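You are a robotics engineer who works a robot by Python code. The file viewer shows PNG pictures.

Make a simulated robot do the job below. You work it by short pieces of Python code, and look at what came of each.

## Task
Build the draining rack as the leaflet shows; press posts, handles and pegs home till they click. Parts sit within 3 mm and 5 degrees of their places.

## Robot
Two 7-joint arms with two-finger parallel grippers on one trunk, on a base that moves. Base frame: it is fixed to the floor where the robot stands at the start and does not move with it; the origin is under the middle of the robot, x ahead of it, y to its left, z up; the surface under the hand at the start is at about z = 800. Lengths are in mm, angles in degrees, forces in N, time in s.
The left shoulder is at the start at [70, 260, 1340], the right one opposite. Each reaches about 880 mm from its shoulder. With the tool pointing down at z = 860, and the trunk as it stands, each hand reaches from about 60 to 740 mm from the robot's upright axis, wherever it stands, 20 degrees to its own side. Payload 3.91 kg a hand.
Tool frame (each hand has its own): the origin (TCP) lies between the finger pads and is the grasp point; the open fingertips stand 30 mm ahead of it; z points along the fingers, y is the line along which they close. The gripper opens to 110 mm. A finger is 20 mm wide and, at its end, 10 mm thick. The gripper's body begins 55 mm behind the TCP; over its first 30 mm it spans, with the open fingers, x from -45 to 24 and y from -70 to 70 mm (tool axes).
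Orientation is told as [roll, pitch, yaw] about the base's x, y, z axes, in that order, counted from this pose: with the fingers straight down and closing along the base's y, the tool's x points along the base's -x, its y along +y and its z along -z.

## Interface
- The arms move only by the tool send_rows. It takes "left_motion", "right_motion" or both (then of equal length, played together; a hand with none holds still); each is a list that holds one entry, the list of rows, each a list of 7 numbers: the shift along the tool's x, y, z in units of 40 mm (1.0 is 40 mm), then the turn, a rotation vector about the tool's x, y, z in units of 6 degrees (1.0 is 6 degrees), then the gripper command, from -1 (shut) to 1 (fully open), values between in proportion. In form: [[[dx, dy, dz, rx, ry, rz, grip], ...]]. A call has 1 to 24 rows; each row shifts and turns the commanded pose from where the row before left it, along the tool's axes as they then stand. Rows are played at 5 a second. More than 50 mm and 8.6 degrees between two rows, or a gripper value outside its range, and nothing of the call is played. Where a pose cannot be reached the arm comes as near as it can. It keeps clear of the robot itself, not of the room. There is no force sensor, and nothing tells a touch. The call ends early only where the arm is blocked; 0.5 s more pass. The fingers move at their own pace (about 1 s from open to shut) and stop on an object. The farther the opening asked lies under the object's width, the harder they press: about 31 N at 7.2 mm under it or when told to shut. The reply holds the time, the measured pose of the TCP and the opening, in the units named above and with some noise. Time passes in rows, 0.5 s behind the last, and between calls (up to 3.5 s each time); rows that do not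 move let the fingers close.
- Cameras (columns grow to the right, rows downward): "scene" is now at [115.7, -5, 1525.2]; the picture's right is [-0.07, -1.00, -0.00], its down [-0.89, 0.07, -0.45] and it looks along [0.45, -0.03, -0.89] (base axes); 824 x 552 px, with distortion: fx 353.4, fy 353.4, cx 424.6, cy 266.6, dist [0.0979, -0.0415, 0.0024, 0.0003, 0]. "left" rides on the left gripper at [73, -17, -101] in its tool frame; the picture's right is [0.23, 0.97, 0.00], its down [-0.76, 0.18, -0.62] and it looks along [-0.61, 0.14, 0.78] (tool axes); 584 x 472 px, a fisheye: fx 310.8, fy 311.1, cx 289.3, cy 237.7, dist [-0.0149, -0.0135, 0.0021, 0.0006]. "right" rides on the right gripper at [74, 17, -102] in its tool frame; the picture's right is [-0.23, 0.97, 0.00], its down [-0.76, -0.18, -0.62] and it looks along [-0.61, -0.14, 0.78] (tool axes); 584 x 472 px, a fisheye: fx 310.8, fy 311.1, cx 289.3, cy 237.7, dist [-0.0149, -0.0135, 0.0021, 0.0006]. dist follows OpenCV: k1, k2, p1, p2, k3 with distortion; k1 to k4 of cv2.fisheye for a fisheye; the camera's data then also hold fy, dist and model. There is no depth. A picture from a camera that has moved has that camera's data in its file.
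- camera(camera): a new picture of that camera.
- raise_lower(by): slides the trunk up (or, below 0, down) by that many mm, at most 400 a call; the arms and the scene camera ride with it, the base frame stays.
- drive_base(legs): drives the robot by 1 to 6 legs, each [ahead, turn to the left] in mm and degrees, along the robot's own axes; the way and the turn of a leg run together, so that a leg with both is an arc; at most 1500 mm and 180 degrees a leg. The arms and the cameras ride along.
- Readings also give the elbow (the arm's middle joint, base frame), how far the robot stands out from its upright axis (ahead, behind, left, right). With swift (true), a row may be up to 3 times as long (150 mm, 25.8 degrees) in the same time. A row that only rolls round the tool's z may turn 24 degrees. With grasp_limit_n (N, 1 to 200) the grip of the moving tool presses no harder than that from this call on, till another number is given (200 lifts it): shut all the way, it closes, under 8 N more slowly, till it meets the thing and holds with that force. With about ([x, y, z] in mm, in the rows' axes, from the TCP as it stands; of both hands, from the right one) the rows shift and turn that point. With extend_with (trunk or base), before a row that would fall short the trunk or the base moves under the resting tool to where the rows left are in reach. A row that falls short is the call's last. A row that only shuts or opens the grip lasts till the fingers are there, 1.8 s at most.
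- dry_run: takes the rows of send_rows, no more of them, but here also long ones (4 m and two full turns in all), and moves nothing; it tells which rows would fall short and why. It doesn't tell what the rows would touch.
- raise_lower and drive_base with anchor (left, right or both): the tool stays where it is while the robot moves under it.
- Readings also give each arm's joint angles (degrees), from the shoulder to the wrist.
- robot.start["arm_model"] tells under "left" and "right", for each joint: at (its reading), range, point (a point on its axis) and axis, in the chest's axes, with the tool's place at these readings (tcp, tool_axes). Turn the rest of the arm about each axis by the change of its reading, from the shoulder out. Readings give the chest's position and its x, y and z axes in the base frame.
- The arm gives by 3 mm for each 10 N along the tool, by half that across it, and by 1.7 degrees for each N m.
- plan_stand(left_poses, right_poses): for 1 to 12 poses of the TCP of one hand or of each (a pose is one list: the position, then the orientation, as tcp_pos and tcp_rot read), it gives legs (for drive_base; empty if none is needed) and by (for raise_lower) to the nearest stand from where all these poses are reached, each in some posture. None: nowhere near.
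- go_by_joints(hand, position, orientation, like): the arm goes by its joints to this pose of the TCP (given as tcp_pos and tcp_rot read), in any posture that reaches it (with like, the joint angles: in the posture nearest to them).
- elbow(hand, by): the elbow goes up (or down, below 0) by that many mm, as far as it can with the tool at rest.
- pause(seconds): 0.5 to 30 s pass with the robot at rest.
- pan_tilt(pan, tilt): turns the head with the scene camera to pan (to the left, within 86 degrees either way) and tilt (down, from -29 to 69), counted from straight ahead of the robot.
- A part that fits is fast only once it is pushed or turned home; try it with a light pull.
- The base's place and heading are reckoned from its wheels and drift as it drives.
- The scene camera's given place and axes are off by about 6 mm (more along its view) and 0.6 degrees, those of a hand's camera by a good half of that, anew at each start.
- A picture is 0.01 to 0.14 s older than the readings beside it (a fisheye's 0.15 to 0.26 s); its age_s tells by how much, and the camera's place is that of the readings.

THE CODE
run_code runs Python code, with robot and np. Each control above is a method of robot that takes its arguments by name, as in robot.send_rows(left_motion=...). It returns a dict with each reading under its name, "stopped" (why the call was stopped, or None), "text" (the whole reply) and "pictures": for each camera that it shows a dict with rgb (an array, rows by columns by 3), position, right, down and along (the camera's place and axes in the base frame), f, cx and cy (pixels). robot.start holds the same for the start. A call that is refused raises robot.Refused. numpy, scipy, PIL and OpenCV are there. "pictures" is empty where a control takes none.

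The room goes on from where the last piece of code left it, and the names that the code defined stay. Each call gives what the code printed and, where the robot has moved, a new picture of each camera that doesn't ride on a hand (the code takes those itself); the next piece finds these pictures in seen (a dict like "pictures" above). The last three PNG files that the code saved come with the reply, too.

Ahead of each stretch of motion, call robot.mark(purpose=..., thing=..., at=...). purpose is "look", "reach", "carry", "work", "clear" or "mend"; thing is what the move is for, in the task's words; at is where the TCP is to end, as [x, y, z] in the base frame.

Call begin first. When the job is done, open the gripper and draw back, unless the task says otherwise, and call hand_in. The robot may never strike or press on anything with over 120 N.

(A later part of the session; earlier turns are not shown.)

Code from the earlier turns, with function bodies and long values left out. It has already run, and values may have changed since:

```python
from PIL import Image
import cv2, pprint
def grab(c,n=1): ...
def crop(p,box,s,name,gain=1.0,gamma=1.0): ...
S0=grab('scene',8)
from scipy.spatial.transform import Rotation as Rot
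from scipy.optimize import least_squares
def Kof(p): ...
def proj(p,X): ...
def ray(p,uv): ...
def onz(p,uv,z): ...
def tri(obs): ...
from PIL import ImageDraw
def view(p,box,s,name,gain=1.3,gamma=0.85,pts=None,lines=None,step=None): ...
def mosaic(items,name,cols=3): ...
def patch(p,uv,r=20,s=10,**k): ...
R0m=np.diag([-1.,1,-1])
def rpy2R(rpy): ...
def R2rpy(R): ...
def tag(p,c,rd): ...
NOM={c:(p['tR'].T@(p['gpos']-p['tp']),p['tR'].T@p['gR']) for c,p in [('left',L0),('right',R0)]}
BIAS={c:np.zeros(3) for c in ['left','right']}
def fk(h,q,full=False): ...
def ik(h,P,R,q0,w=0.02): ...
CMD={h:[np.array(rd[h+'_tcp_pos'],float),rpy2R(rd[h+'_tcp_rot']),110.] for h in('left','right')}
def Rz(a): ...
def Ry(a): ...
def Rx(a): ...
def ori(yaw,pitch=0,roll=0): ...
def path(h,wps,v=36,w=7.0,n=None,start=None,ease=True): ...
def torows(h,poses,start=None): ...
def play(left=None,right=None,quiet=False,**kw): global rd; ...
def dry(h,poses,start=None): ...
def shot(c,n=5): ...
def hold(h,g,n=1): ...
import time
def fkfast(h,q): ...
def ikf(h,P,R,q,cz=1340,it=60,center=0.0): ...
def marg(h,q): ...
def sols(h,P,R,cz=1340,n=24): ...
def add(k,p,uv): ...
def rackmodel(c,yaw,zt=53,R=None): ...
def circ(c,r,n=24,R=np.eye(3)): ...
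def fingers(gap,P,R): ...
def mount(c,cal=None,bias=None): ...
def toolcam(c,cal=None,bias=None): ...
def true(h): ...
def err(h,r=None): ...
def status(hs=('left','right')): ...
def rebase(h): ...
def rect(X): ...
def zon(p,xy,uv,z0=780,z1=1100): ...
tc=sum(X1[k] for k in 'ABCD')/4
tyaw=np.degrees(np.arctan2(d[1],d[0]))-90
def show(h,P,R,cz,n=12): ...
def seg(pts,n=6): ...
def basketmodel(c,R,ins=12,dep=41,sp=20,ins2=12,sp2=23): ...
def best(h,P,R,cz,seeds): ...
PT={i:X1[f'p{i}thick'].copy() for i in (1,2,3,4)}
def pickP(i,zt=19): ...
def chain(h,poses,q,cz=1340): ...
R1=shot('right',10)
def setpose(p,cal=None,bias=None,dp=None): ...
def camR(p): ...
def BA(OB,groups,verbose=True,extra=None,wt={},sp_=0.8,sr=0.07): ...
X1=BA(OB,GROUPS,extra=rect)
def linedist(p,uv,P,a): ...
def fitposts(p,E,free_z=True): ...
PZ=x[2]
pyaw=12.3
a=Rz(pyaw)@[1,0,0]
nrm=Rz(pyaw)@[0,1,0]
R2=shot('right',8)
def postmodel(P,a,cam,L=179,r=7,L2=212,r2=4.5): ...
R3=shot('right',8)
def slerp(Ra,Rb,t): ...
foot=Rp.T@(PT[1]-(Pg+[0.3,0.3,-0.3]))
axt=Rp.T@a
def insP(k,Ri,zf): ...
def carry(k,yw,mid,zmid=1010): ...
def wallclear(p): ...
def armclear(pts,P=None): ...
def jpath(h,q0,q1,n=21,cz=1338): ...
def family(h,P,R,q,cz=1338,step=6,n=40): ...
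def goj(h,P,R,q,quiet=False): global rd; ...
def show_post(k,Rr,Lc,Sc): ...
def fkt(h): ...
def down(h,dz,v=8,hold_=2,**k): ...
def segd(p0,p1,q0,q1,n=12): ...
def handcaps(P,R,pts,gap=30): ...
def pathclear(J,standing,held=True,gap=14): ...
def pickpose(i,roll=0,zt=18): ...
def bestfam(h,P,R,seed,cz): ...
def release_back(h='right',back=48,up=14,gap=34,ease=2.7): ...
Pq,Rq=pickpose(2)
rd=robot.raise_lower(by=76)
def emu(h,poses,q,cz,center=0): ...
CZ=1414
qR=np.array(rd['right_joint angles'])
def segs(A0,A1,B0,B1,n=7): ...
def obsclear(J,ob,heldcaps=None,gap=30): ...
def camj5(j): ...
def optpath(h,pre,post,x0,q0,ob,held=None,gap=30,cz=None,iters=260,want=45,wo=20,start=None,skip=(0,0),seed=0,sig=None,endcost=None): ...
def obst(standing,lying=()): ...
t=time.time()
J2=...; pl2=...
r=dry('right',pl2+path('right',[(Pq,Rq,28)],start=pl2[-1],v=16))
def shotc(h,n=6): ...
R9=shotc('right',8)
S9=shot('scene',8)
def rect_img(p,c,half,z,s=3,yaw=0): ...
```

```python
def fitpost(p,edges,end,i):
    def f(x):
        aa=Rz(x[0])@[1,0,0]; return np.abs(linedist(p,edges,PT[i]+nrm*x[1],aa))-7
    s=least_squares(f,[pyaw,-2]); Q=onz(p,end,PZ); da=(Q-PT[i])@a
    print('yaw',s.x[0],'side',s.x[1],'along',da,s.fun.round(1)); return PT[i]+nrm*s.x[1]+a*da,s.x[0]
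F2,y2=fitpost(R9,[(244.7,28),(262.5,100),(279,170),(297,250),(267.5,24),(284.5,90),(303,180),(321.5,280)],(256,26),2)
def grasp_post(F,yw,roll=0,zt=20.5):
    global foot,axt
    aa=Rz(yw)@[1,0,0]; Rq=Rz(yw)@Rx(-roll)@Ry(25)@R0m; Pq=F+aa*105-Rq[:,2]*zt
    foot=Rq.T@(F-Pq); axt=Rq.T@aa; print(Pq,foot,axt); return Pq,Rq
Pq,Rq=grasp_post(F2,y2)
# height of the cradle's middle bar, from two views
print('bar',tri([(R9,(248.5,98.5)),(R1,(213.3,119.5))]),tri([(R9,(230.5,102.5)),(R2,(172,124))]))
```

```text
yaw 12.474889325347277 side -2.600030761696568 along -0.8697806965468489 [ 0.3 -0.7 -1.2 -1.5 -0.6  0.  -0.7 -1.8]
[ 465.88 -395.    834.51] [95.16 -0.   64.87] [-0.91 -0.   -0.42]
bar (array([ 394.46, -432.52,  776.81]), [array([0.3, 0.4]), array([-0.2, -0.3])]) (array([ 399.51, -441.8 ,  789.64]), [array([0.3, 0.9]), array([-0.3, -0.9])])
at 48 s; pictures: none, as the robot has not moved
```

```python
Pq,Rq=grasp_post(F2,y2,zt=21.3)
play(right=path('right',[(Pq,Rq,26)],v=16)+[[Pq,Rq,0]]*2); print('fk-cmd',fkt('right')-CMD['right'][0])
R10=shotc('right',6)
view(R10,(160,0,420,320),3.5,'a.png',lines=postmodel(F2,Rq@axt,R10))
def plan_carry(k,yw,standing,x0,**kw):
    P0,R0_,_=CMD['right']; Ri=ori(yw,-65); Ph=insP(k,Ri,847)
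    held=[(foot,foot+axt*212,7)]
    ob=[o for o in obst(standing) if np.linalg.norm(o[0][:2]-X1[k][:2])>1]
    pl,J,x=optpath('right',[(P0+[-2,0,32],R0_,0)],[(Ph+[0,0,30],Ri,0),(Ph,Ri,0)],x0,np.array(rd['right_joint angles']),ob,held,gap=14,skip=(2,0),**kw)
    for j in J[::2]: print(j[0].round(0),R2rpy(j[1]).round(0),j[3].round(0),j[2][3].round(0),round(armclear(j[2])),'foot',(j[0]+j[1]@foot).round(0))
    Je=emu('right',[(Ph-[0,0,z],Ri,0) for z in(15,30,46)],J[-1][3],CZ); print('press',Je[-1][3].round(0),round(armclear(Je[-1][2])),obsclear(Je,ob,None,14).round(0))
    return pl,Ri,Ph
plA,Ri,Ph=plan_carry('A',60,'D',[[478,-306,940,20,0,0,0],[450,-150,1010,60,0,0,0]])
```

```text
[ 466.21 -394.93  835.23] [95.16  0.   65.67] [-0.91 -0.   -0.42]
right [ 466.63 -394.01  835.14] [ 0.06 24.77 12.2 ] gap 12.8 err [ 0.42  0.91 -0.09] [ 0.1  -0.22 -0.3 ] q [62.1, 18.4, -122.1, 31.7, -69.7, 21.0, 97.5] elb [385.4, -355.6, 1226.8]
 t 50.0 chest [-1.3, 1.0, 1414.1] stopped None
fk-cmd [0.15 0.65 0.91]
29.8 {'n': 23, 'wall': 46, 'obs': 22, 'marg': 10, 'e': np.float64(0.0), 'cj': 149, 'dq': 13, 'qend': array([  27.,   29., -106.,  116.,   33.,  -30.,   23.])} [[523.0, -319.0, 898.0, 16.0, -5.0, 2.0, -17.0], [535.0, -63.0, 1005.0, 57.0, 14.0, -10.0, -6.0]]
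[ 465. -395.  849.] [ 0. 25. 12.] [  64.   21. -119.   38.  -72.   17.   99.] [ 388. -373. 1241.] 101 foot [ 353. -420.  830.]
[ 492. -368.  885.] [ 0. 20.  7.] [  68.   26. -110.   50.  -73.   10.  109.] [ 392. -401. 1271.] 83 foot [ 381. -382.  855.]
[ 524. -311.  902.] [ 2. 13.  3.] [  69.   26. -104.   57.  -70.    4.  119.] [ 397. -399. 1280.] 84 foot [ 417. -314.  858.]
[ 529. -248.  931.] [ 8.  0. 10.] [ 69.  32. -99.  78. -63.  -6. 124.] [ 384. -433. 1290.] 54 foot [ 433. -255.  867.]
[ 532. -184.  962.] [ 12. -12.  15.] [ 69.  33. -96.  91. -55. -15. 124.] [ 379. -442. 1291.] 46 foot [ 451. -191.  880.]
[ 534. -121.  990.] [ 16. -25.  19.] [ 67.  33. -94.  99. -44. -23. 118.] [ 376. -441. 1282.] 47 foot [ 471. -124.  893.]
[ 535.  -72. 1005.] [ 19. -38.  24.] [ 63.  33. -94. 102. -28. -28. 104.] [ 366. -440. 1258.] 51 foot [493. -67. 897.]
[ 495.  -30. 1005.] [ 17. -48.  31.] [ 57.  32. -96. 108. -13. -34.  87.] [ 349. -435. 1226.] 59 foot [470. -22. 892.]
[ 428.   -6. 1003.] [ 15. -53.  37.] [ 49.  32. -99. 116.   1. -41.  70.] [ 322. -434. 1190.] 65 foot [412.   3. 889.]
[ 359.   12. 1000.] [ 11. -58.  44.] [  39.   31. -102.  121.   19.  -44.   46.] [ 279. -427. 1145.] 64 foot [353.  24. 885.]
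[294.  27. 992.] [  2. -64.  58.] [  28.   29. -106.  122.   34.  -36.   21.] [ 225. -420. 1107.] 63 foot [302.  43. 878.]
[293.  27. 961.] [ -0. -65.  60.] [  27.   29. -106.  116.   33.  -30.   23.] [ 220. -417. 1102.] 66 foot [303.  44. 847.]
press [  25.   27. -107.  106.   33.  -23.   26.] 77 [81. 69. 57.]
at 50 s; pictures: scene, a.png
```

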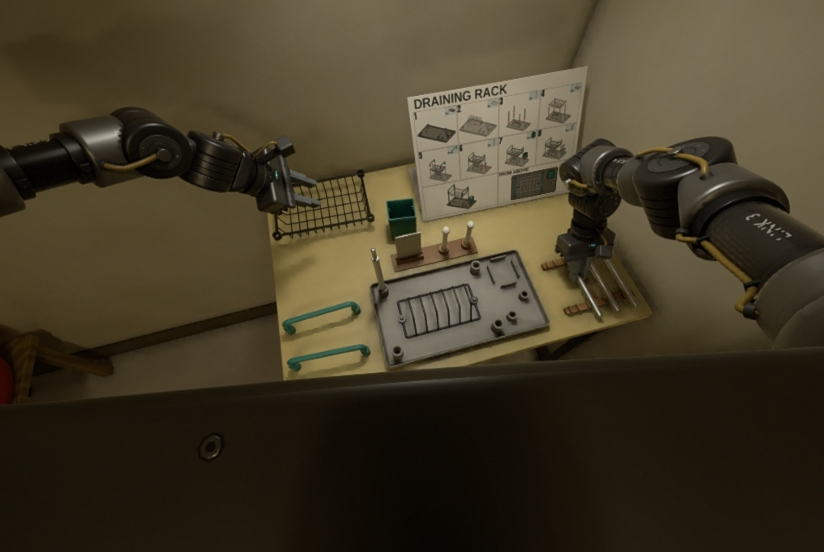

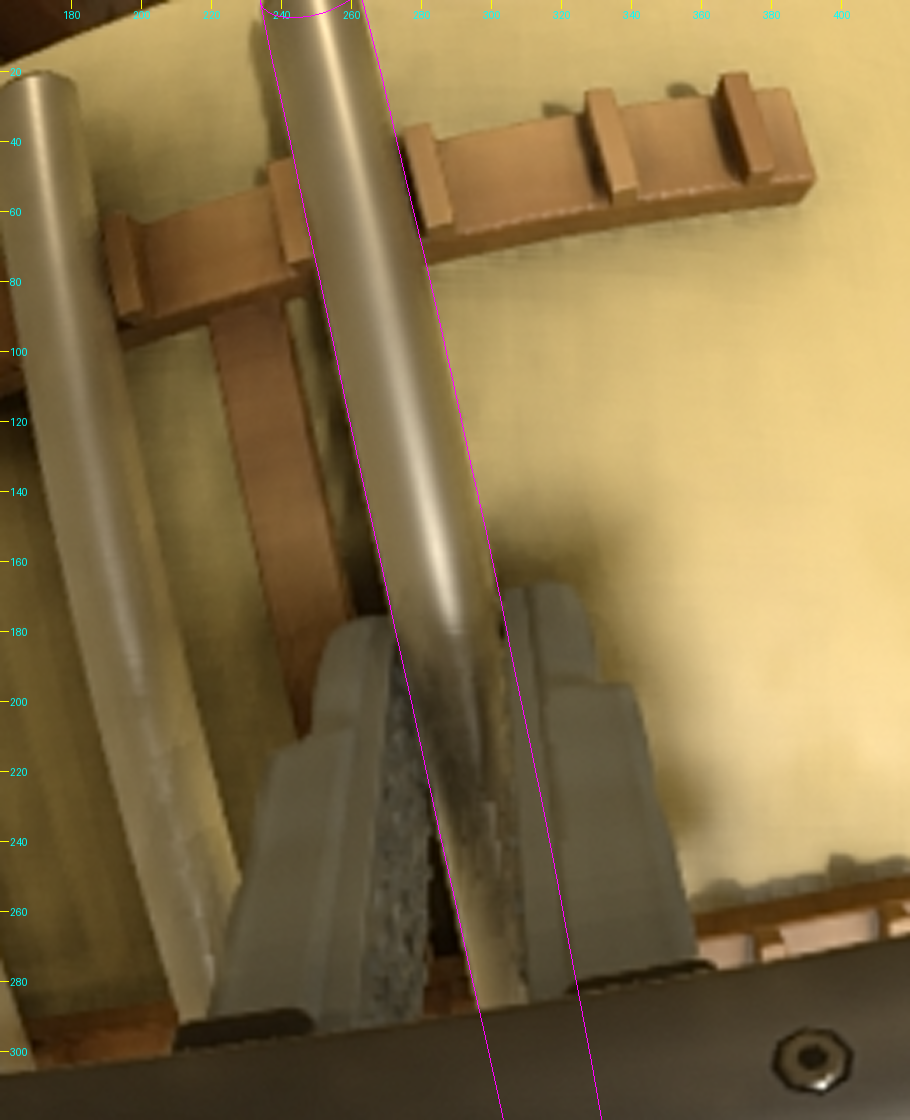

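```python
r=dry('right',plA); assert 'every row' in r['text']
robot.mark(purpose='carry',thing='post',at=insP('A',Ri,806.5).tolist())
play(right=plA+[plA[-1]]*2); print('fk-cmd',fkt('right')-CMD['right'][0])
R11=shotc('right',8); L11=shot('left',8); S10=shot('scene',10)
def show_post(k,Rr,Lc,Sc):
    P,R=Rr['tp'],Rr['tR']; F=P+R@foot; A_=R@axt; print('foot',F,'socket',X1[k],'axis',A_*100)
    u=proj(Sc,X1[k])[0]; box=(u[0]-25,u[1]-35,u[0]+25,u[1]+15)
    mosaic([view(Sc,box,16,None,step=5,lines=postmodel(F,A_,Sc)+[proj(Sc,circ(X1[k],12))]),view(Sc,box,16,None,step=5)],'a.png',2)
    if Lc is not None: view(Lc,(300,0,584,330),3.5,'b.png',lines=postmodel(F,A_,Lc)+[proj(Lc,circ(X1[k],12))])
    view(Rr,(0,0,584,400),2.5,'c.png',lines=postmodel(F,A_,Rr)+postmodel(np.r_[X1['D'][:2],806.3],np.array([0,0,1.]),Rr))
show_post('A',R11,L11,S10)
```

```text
every row is in reach
right [292.16  28.48 958.38] [ -0.29 -65.05  60.08] gap 12.8 err [-0.75  1.1  -2.63] [-0.02 -0.13 -0.18] q [28.1, 28.4, -108.6, 115.4, 35.3, -29.7, 22.6] elb [224.5, -413.7, 1102.9]
 t 55.7 chest [1.9, 0.8, 1414.0] stopped None
fk-cmd [-1.43  0.48 -0.56]
foot [302.57  44.09 847.  ] socket [302.57  44.09 835.86] axis [ -0.   0. 100.]
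at 56 s; pictures: scene, a.png, b.png, c.png
```

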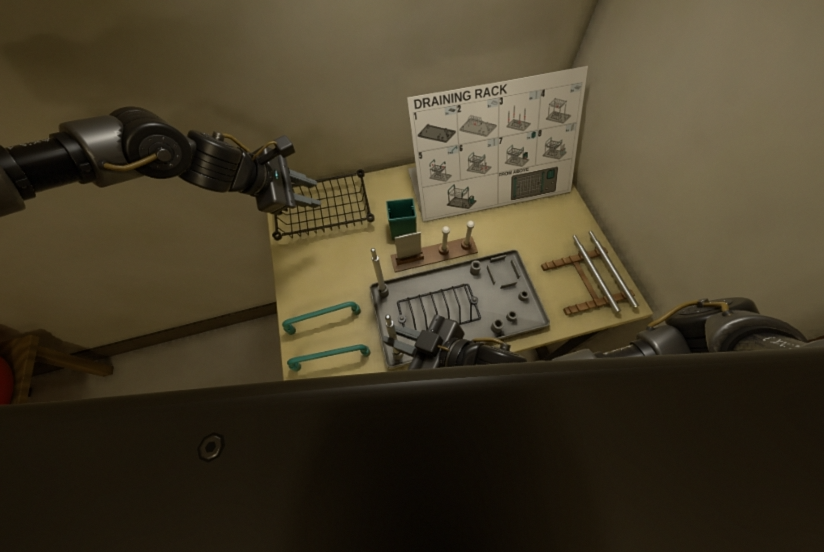

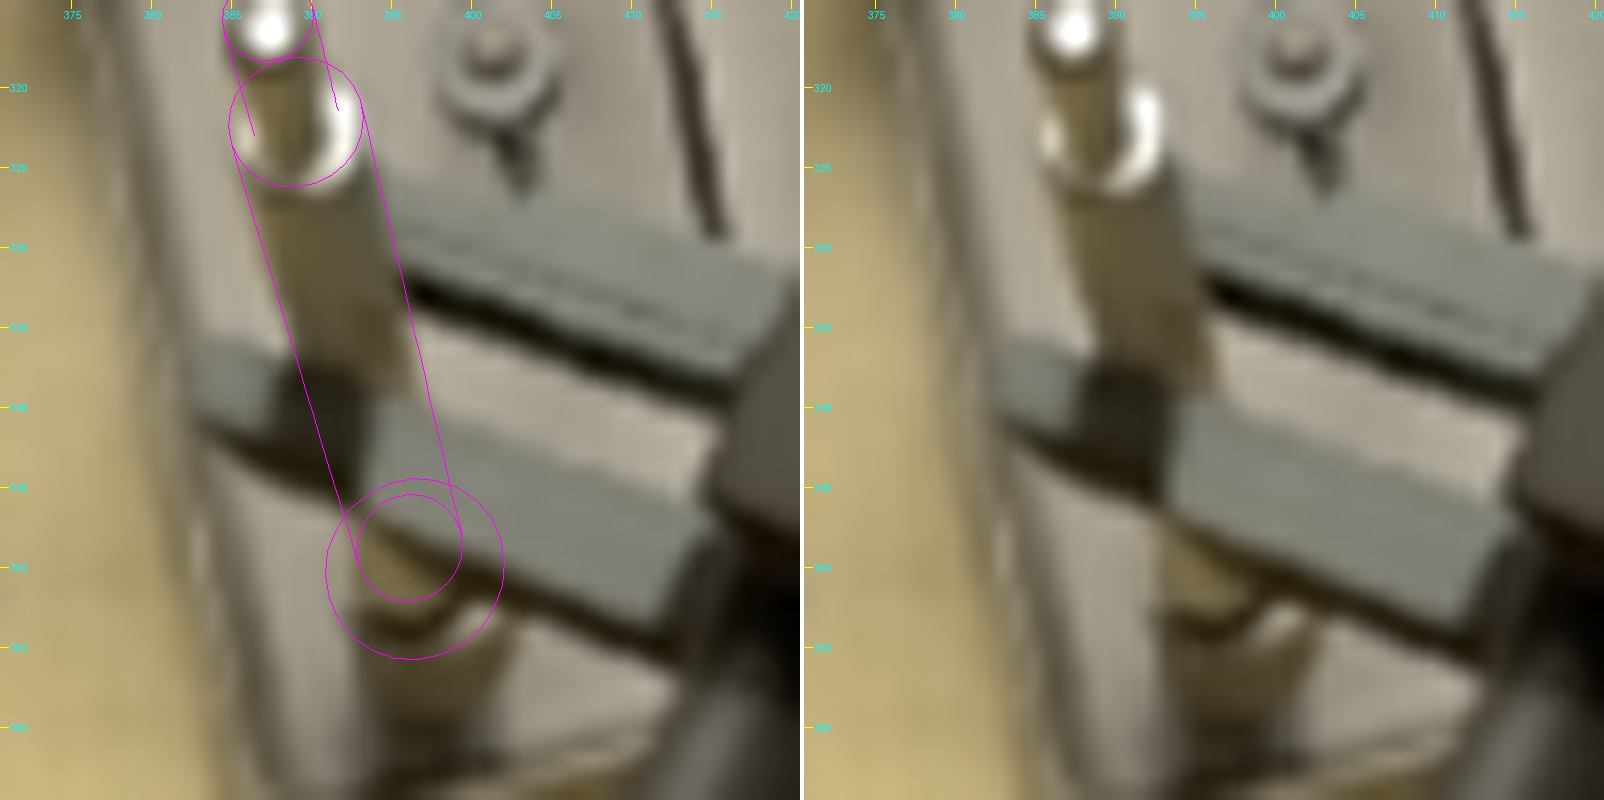

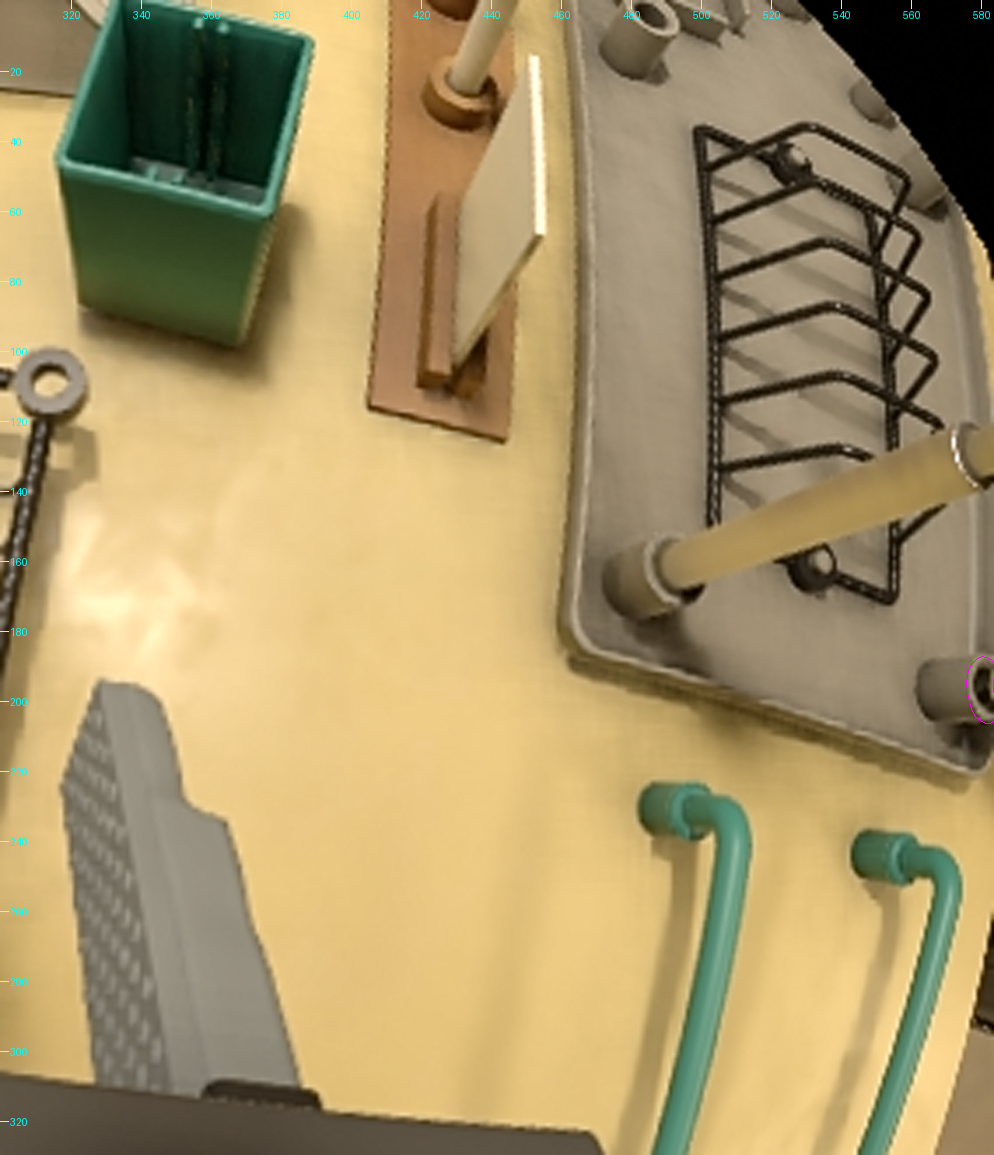

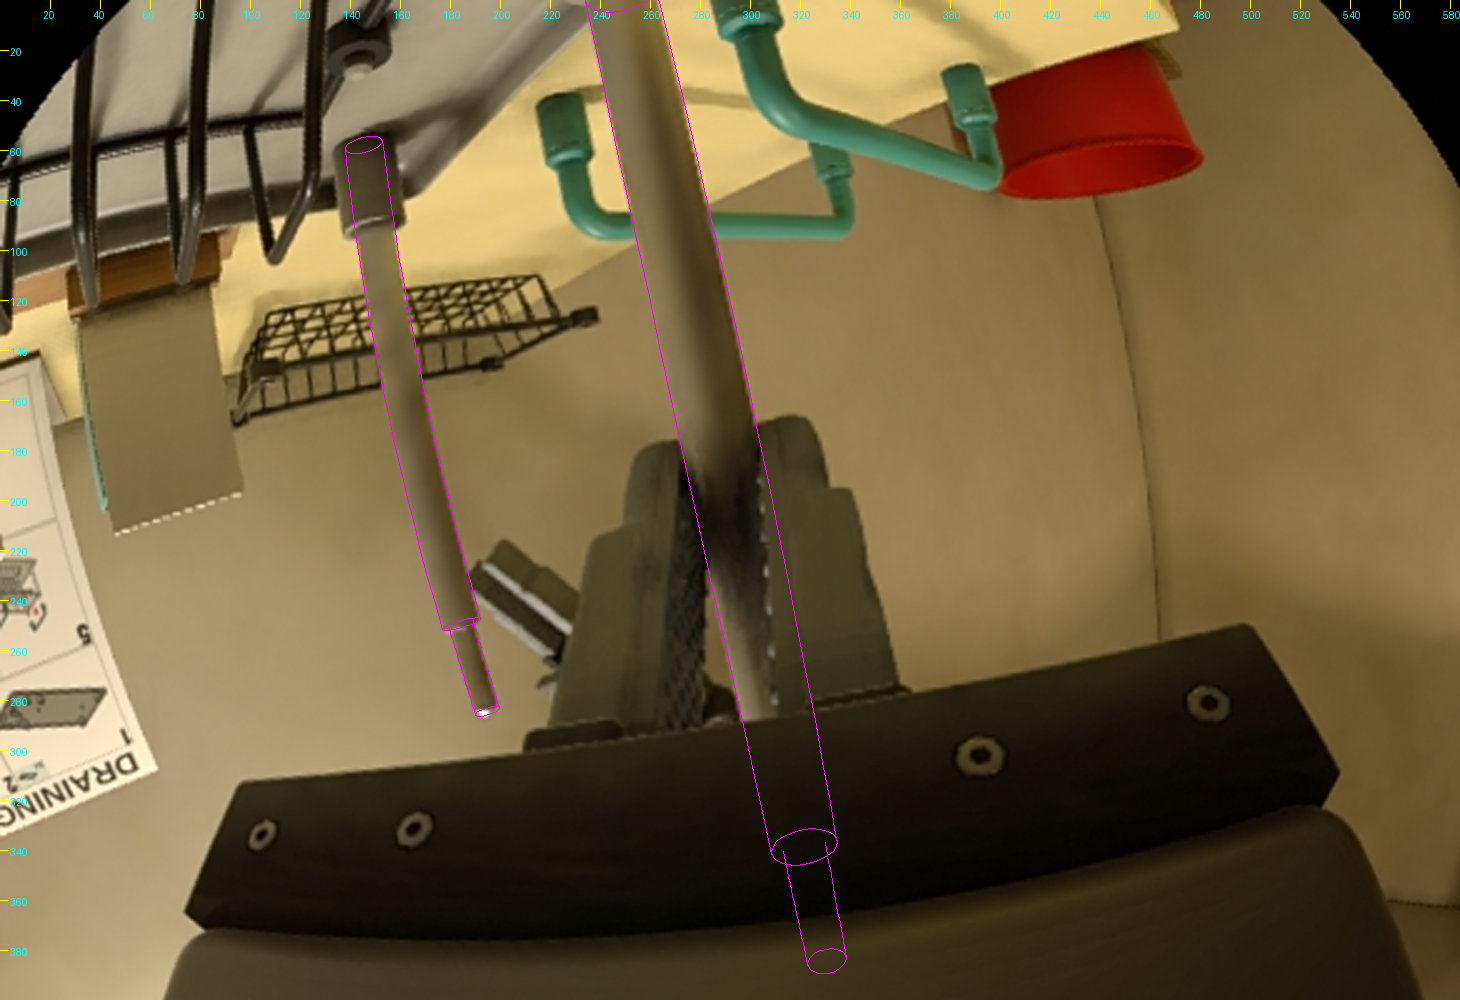

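```python
def press_post(k,corr=(0,0),zend=801):
    robot.mark(purpose='work',thing='post',at=insP(k,CMD['right'][1],806.5).tolist())
    b0=fkt('right')-CMD['right'][0]
    P,R,_=CMD['right']; P=P+[corr[0],corr[1],0]; zf=(P+R@foot)[2]
    zs=[zf-3,zf-9,zf-16,zf-24,814,809,806,803.5,zend,zend]
    play(right=[[P+[0,0,z-zf],R,0] for z in zs]); print('give',fkt('right')-CMD['right'][0]-b0)
    return b0
b0=press_post('A',(0.8,0))
R12=shotc('right',4); S11=shot('scene',6); L12=shot('left',4)
view(R12,(100,0,400,300),4,'a.png',lines=[proj(R12,circ(X1['A'],12))])
```

```text
right [292.29  27.43 918.39] [  0.15 -65.32  59.67] gap 12.8 err [-1.43  0.06  3.39] [ 0.3  -0.11 -0.19] q [26.1, 27.1, -108.2, 106.9, 34.1, -23.2, 25.7] elb [214.1, -407.4, 1097.7]
 t 57.7 chest [-1.4, -0.9, 1414.5] stopped None
give [1.02 0.37 5.72]
at 58 s; pictures: scene, a.png
```

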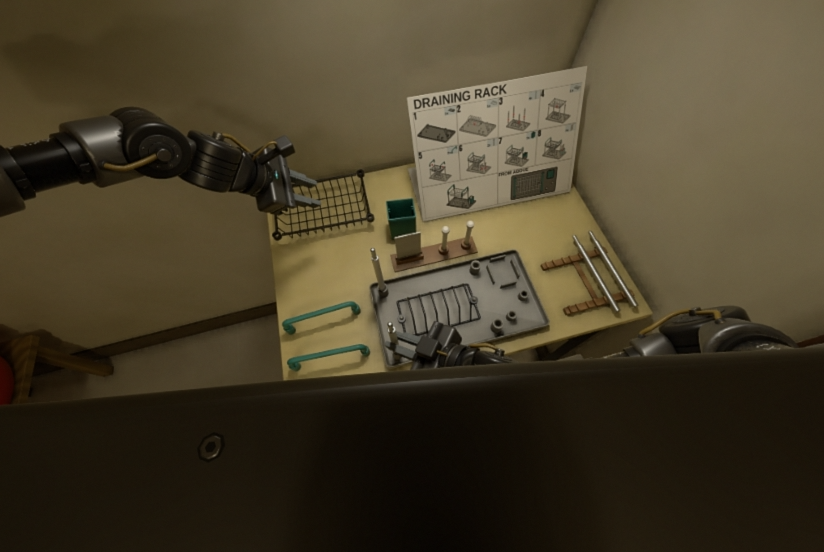

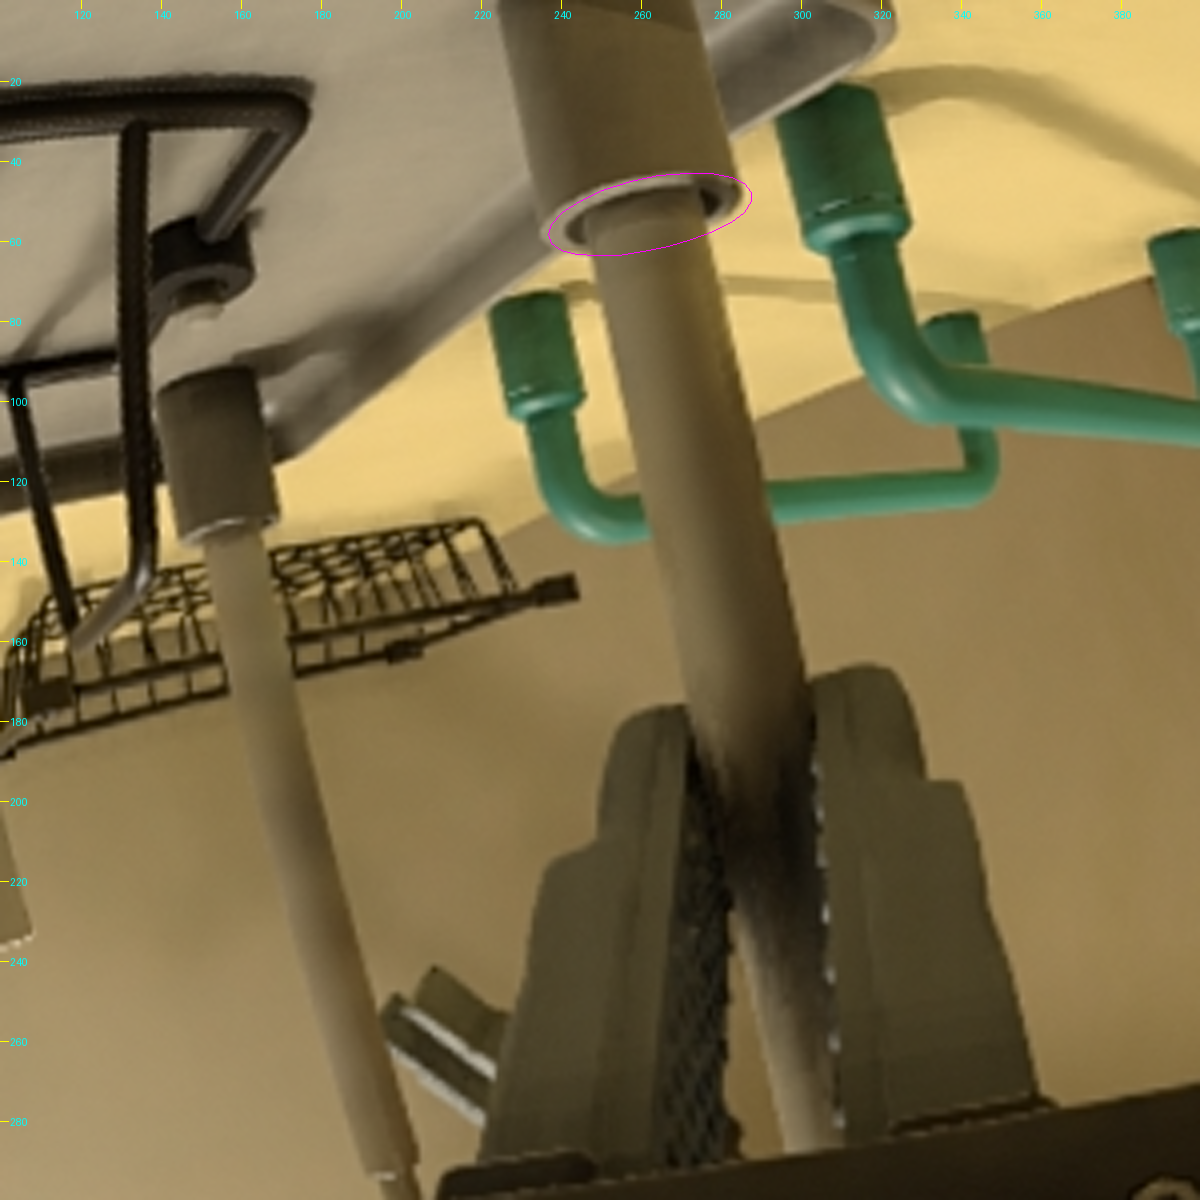

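```python
def pull(b0,dz=8.7):
    down('right',-dz,v=4.5,hold_=1,quiet=True); print('give',fkt('right')-CMD['right'][0]-b0)
pull(b0)
R13=shotc('right',4); L13=shot('left',4)
def shift(p,q,box):
    x0,y0,x1,y1=box; A=p['rgb'][y0:y1,x0:x1].mean(2).astype(np.float32); B=q['rgb'][y0:y1,x0:x1].mean(2).astype(np.float32)
    W=np.eye(2,3,dtype=np.float32); cc,W=cv2.findTransformECC(A,B,W,cv2.MOTION_TRANSLATION,(3,100,1e-5),None,3); return W[:,2].round(2)
print('rim shift in hand camera',shift(R12,R13,(228,35,290,68)),'handle',shift(R12,R13,(215,65,250,110)),'| tray corner in left camera',shift(L12,L13,(555,180,584,228)),'table thing',shift(L12,L13,(535,230,575,260)))
mosaic([view(s,(200,0,380,130),4.4,None) for s in (R12,R13)],'a.png',2)
```

```text
reading-cmd [-0.22 -0.37 -1.9 ] fk-cmd [-0.56 -0.04 -1.44]
give [ 0.87 -0.52 -0.88]
rim shift in hand camera [ 0.06 -0.07] handle [-0.55 -0.47] | tray corner in left camera [1.5  0.11] table thing [ 0.74 -0.03]
at 59 s; pictures: scene, a.png
```

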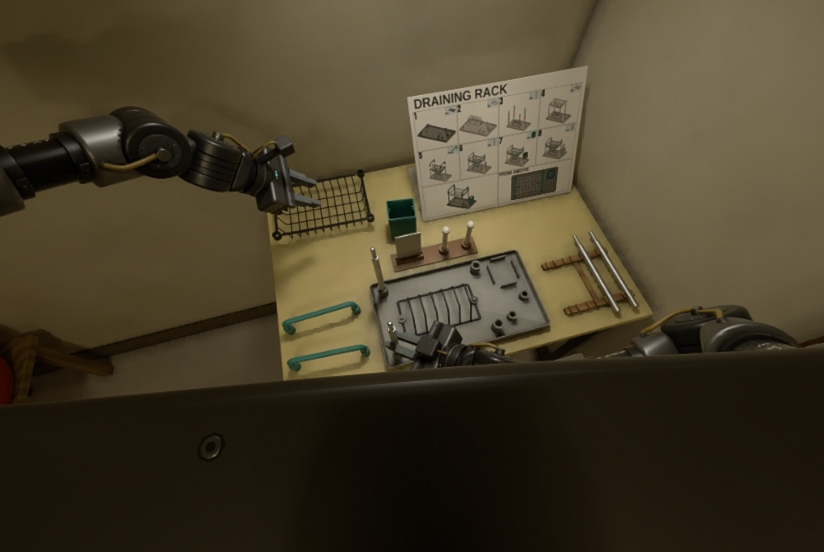

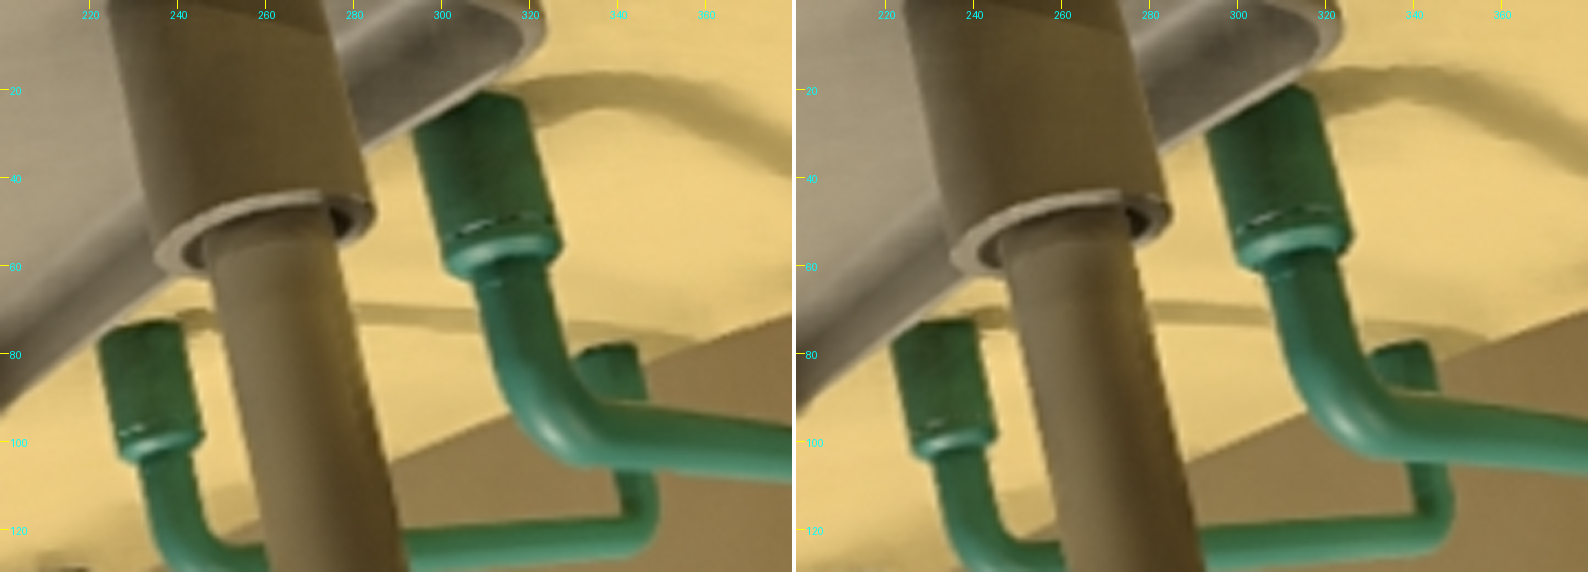

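```python
def plan_return(i,standing,x0,roll=0,back=40,**kw):
    P,R,_=CMD['right']; P=P-[0,0,2.7]; hd=R[:,2].copy(); hd[2]=0; hd/=np.linalg.norm(hd)
    head=[[P,R,0],[P,R,30]]
    Pq,Rq=pickpose(i,roll,21); Pq=Pq-2.6*nrm
    pl,J,x=optpath('right',[(P-hd*back+[0,0,14],R,30)],[(Pq+[0,0,38],Rq,28)],x0,np.array(rd['right_joint angles']),obst(standing),gap=30,skip=(3,0),start=head[-1],**kw)
    for j in J[::2]: print(j[0].round(0),R2rpy(j[1]).round(0),j[3].round(0),j[2][3].round(0),round(armclear(j[2])))
    Je=emu('right',[(Pq+[0,0,z],Rq,0) for z in(25,12,0)],J[-1][3],CZ); print('grasp',Je[-1][3].round(0),Je[-1][4],round(armclear(Je[-1][2])))
    r=dry('right',head+pl+path('right',[(Pq,Rq,28)],start=pl[-1],v=16))
    return head,pl,Pq,Rq
head,pl3,Pq,Rq=plan_return(3,'DA',[[420,-100,980,35,0,0,0],[490,-310,930,80,0,0,0]])
```

```text
39.4 {'n': 23, 'wall': 36, 'obs': 20, 'marg': 8, 'e': np.float64(0.0), 'cj': 150, 'dq': 14, 'qend': array([  64.,   22., -117.,   29.,  -76.,   18.,   88.])} [[468.0, -48.0, 948.0, 21.0, -30.0, -6.0, 17.0], [476.0, -298.0, 924.0, 76.0, 5.0, 12.0, 8.0]]
[286.  17. 925.] [ -0. -65.  60.] [  26.   29. -109.  109.   35.  -23.   24.] [ 211. -418. 1099.] 66
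[286. -17. 939.] [ -5. -59.  65.] [  29.   34. -109.  117.   32.  -32.   22.] [ 220. -447. 1120.] 36
[352. -27. 944.] [-10. -47.  70.] [  43.   33. -108.  117.   11.  -45.   41.] [ 292. -440. 1165.] 58
[419. -34. 947.] [-12. -37.  73.] [  57.   28. -106.  111.  -18.  -45.   65.] [ 356. -412. 1216.] 80
[468. -47. 948.] [-14. -23.  75.] [  65.   21. -104.  103.  -44.  -41.   82.] [ 398. -366. 1255.] 117
[471. -83. 947.] [ -4. -17.  63.] [  67.   22. -101.   99.  -55.  -31.   95.] [ 401. -373. 1267.] 109
[ 473. -143.  942.] [ 4. -9. 53.] [ 68.  26. -99.  95. -61. -19. 100.] [ 395. -401. 1278.] 83
[ 475. -210.  935.] [10. -1. 44.] [ 69.  31. -99.  88. -66.  -7. 101.] [ 385. -428. 1286.] 58
[ 476. -278.  927.] [16.  9. 36.] [  69.   33. -100.   75.  -71.    5.   97.] [ 380. -439. 1288.] 49
[ 476. -343.  912.] [12. 17. 27.] [  69.   32. -104.   62.  -75.    9.   96.] [ 381. -434. 1285.] 53
[ 476. -406.  887.] [ 4. 23. 17.] [  67.   28. -110.   45.  -76.   12.   93.] [ 386. -411. 1267.] 75
[ 477. -437.  873.] [ 0. 25. 12.] [  64.   22. -117.   29.  -76.   18.   88.] [ 389. -377. 1246.] 56
grasp [  60.   14. -144.   18.  -61.   44.   98.] 0.029846598101096994 57
Traceback (most recent call last):
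  File "code66", line 11, in <module>
    head,pl3,Pq,Rq=plan_return(3,'DA',[[420,-100,980,35,0,0,0],[490,-310,930,80,0,0,0]])
                   ~~~~~~~~~~~^^^^^^^^^^^^^^^^^^^^^^^^^^^^^^^^^^^^^^^^^^^^^^^^^^^^^^^^^^
  File "code66", line 9, in plan_return
    r=dry('right',head+pl+path('right',[(Pq,Rq,28)],start=pl[-1],v=16))
  File "code10", line 66, in dry
    r=robot.dry_run(**{h+'_motion':[torows(h,poses,start)]}); print(r['text']); return r
Refused: the rows must be a list of 1 to 24 entries
at 59 s; pictures: none, as the robot has not moved
```

```python
AL=20
def pickpose(i,roll=0,zt=18):
    Rq=Rz(pyaw)@Rx(-roll)@Ry(AL)@R0m; return PT[i]+a*105-Rq[:,2]*zt,Rq
def dry(h,poses,start=None):
    if len(poses)>24: poses=[poses[i] for i in np.unique(np.linspace(0,len(poses)-1,24).round().astype(int))]
    r=robot.dry_run(**{h+'_motion':[torows(h,poses,start)]}); print(r['text']); return r
head,pl3,Pq,Rq=plan_return(3,'DA',[[440,-70,950,25,-15,-6,10],[480,-298,924,76,5,8,4]],back=32,iters=320,wo=25)
```

```text
31.3 {'n': 21, 'wall': 42, 'obs': 25, 'marg': 9, 'e': np.float64(0.0), 'cj': 152, 'dq': 13, 'qend': array([  63.,   31., -102.,   44.,  -75.,    3.,   92.])} [[473.0, -44.0, 923.0, 24.0, -24.0, -5.0, 15.0], [480.0, -230.0, 907.0, 62.0, -17.0, 5.0, 12.0]]
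[286.  17. 927.] [ -0. -65.  60.] [  26.   29. -109.  110.   35.  -24.   24.] [ 211. -418. 1099.] 66
[304. -14. 934.] [ -5. -56.  65.] [  31.   33. -109.  116.   29.  -35.   26.] [ 235. -441. 1124.] 42
[374. -23. 931.] [ -9. -46.  68.] [  45.   31. -107.  113.    7.  -43.   46.] [ 301. -431. 1166.] 70
[445. -32. 927.] [-11. -36.  70.] [  55.   27. -104.  104.  -18.  -41.   65.] [ 355. -402. 1207.] 90
[475. -58. 921.] [-10. -24.  66.] [  61.   22. -101.   98.  -42.  -40.   82.] [ 383. -373. 1232.] 112
[ 478. -121.  916.] [ -5. -14.  55.] [ 63.  24. -99.  95. -57. -34.  97.] [ 386. -386. 1246.] 100
[ 479. -192.  911.] [-3. -4. 46.] [ 64.  27. -98.  90. -66. -26. 103.] [ 384. -406. 1258.] 80
[ 479. -262.  903.] [-1.  4. 36.] [ 65.  31. -98.  83. -71. -19. 105.] [ 377. -426. 1265.] 62
[ 479. -333.  893.] [ 0. 11. 27.] [ 64.  34. -98.  73. -73. -11. 103.] [ 367. -444. 1267.] 46
[ 476. -403.  880.] [ 0. 17. 17.] [  64.   34. -100.   57.  -74.   -3.   98.] [ 365. -444. 1263.] 47
[ 475. -438.  874.] [ 0. 20. 12.] [  63.   31. -102.   44.  -75.    3.   92.] [ 370. -431. 1256.] 56
grasp [  59.   24. -108.   27.  -71.   10.   86.] 0.00338562040520921 56
every row is in reach
at 59 s; pictures: scene
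```

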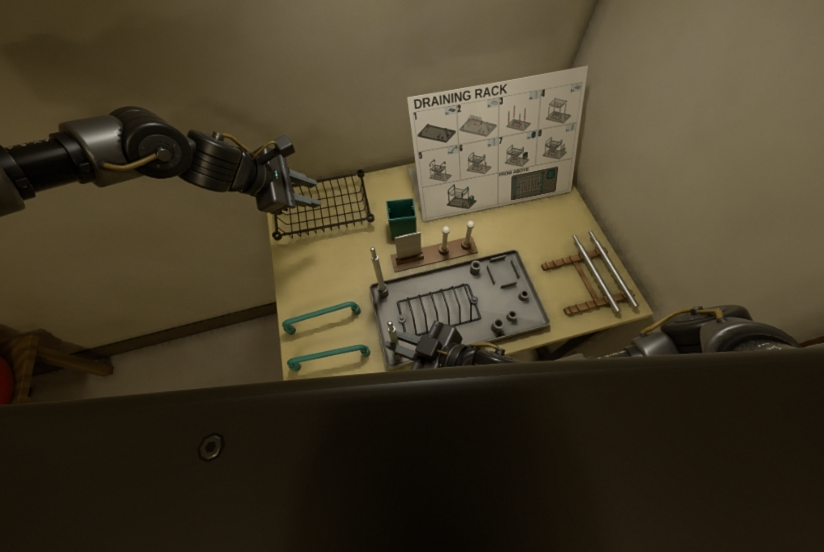

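```python
def do_return(head,x,Pq,Rq,standing,back=36):
    P,R,_=head[-1]; hd=R[:,2].copy(); hd[2]=0; hd/=np.linalg.norm(hd); Pb=P-hd*back+[0,0,14]
    robot.mark(purpose='clear',thing='post',at=Pb.tolist())
    play(right=head+[[P-hd*back*0.4+[0,0,4],R,30],[Pb,R,30]],quiet=True)
    w=[(v[:3],Rot.from_rotvec(np.radians(v[4:7])).as_matrix()@slerp(R,Rq,v[3]/100),28) for v in np.array(x,float)]
    pl=path('right',w+[(Pq+[0,0,38],Rq,28)],v=36,w=7.5); J=emu('right',pl,np.array(rd['right_joint angles']),CZ)
    cw=min(armclear(j[2]) for j in J); oc=obsclear(J,obst(standing),None,30); print('wall',cw,'obs',oc.round(0))
    assert cw>28 and oc.min()>3
    robot.mark(purpose='reach',thing='post',at=Pq.tolist())
    play(right=pl+[pl[-1]]); print('fk-cmd',fkt('right')-CMD['right'][0])
do_return(head,[[473,-48,930,24,-24,-5,15],[480,-230,907,62,-17,5,12]],Pq,Rq,'DA')
R14=shotc('right',8); S12=shot('scene',8)
view(R14,(120,0,420,320),4,'a.png',lines=sum([postmodel(PT[i]-2.6*nrm,a,R14) for i in (3,4)],[]))
```

```text
wall 45.181731678429685 obs [  7.   0.  28.  45.  41.  42.  35.  33.  30.  31.  34.  48.  63.  86. 115. 142. 164. 190. 195. 195.]
Traceback (most recent call last):
  File "code68", line 12, in <module>
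    do_return(head,[[473,-48,930,24,-24,-5,15],[480,-230,907,62,-17,5,12]],Pq,Rq,'DA')
    ~~~~~~~~~^^^^^^^^^^^^^^^^^^^^^^^^^^^^^^^^^^^^^^^^^^^^^^^^^^^^^^^^^^^^^^^^^^^^^^^^^
  File "code68", line 9, in do_return
    assert cw>28 and oc.min()>3
           ^^^^^^^^^^^^^^^^^^^^
AssertionError
at 60 s; pictures: scene
```

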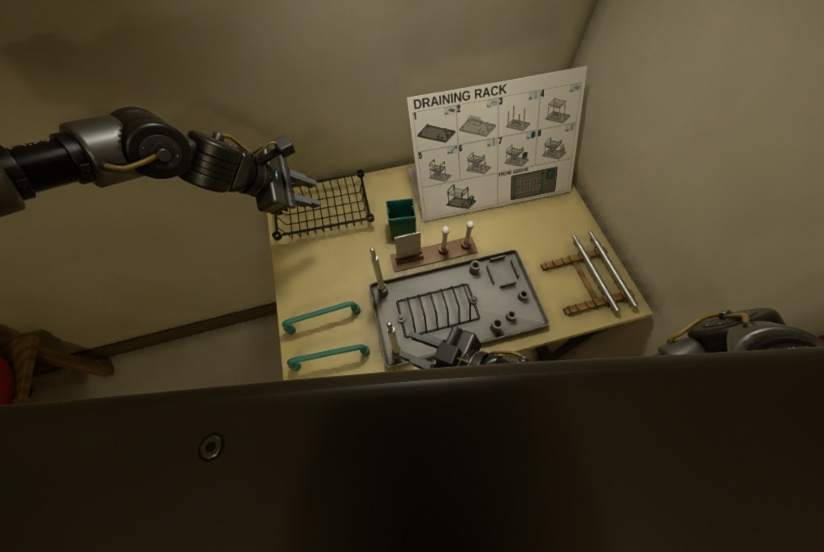

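```python
def go_return(x,Pq,Rq,standing,first=None):
    R=CMD['right'][1]
    w=([first] if first else [])+[(v[:3],Rot.from_rotvec(np.radians(v[4:7])).as_matrix()@slerp(R,Rq,v[3]/100),28) for v in np.array(x,float)]
    pl=path('right',w+[(Pq+[0,0,38],Rq,28)],v=36,w=7.5); J=emu('right',pl,np.array(rd['right_joint angles']),CZ)
    cw=min(armclear(j[2]) for j in J); oc=obsclear(J,obst(standing),None,30); print('wall',cw,'obs',oc.round(0))
    assert cw>28 and oc.min()>8
    robot.mark(purpose='reach',thing='post',at=Pq.tolist())
    play(right=pl+[pl[-1]]); print('fk-cmd',fkt('right')-CMD['right'][0])
go_return([[473,-50,930,24,-24,-5,15],[480,-230,907,62,-17,5,12]],Pq,Rq,'DA',first=((300,-21,937),ori(65,-58,-4),30))
R14=shotc('right',8); S12=shot('scene',8)
view(R14,(120,0,420,320),4,'a.png',lines=sum([postmodel(PT[i]-2.6*nrm,a,R14) for i in (3,4)],[]))
```

```text
wall 33.28695348692811 obs [ 17.  19.  34.  44.  42.  39.  36.  32.  31.  30.  35.  48.  63.  87. 115. 142. 164. 190. 195. 195.]
right [ 474.47 -436.96  873.71] [ 0.38 19.92 12.56] gap 27.6 err [-0.41  0.59  0.05] [0.37 0.   0.13] q [65.1, 31.2, -108.3, 45.5, -72.7, 7.4, 94.9] elb [372.1, -433.2, 1263.2]
 t 64.6 chest [0.1, 0.6, 1414.0] stopped None
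fk-cmd [ 0.31 -0.36  0.5 ]
at 65 s; pictures: scene, a.png
```

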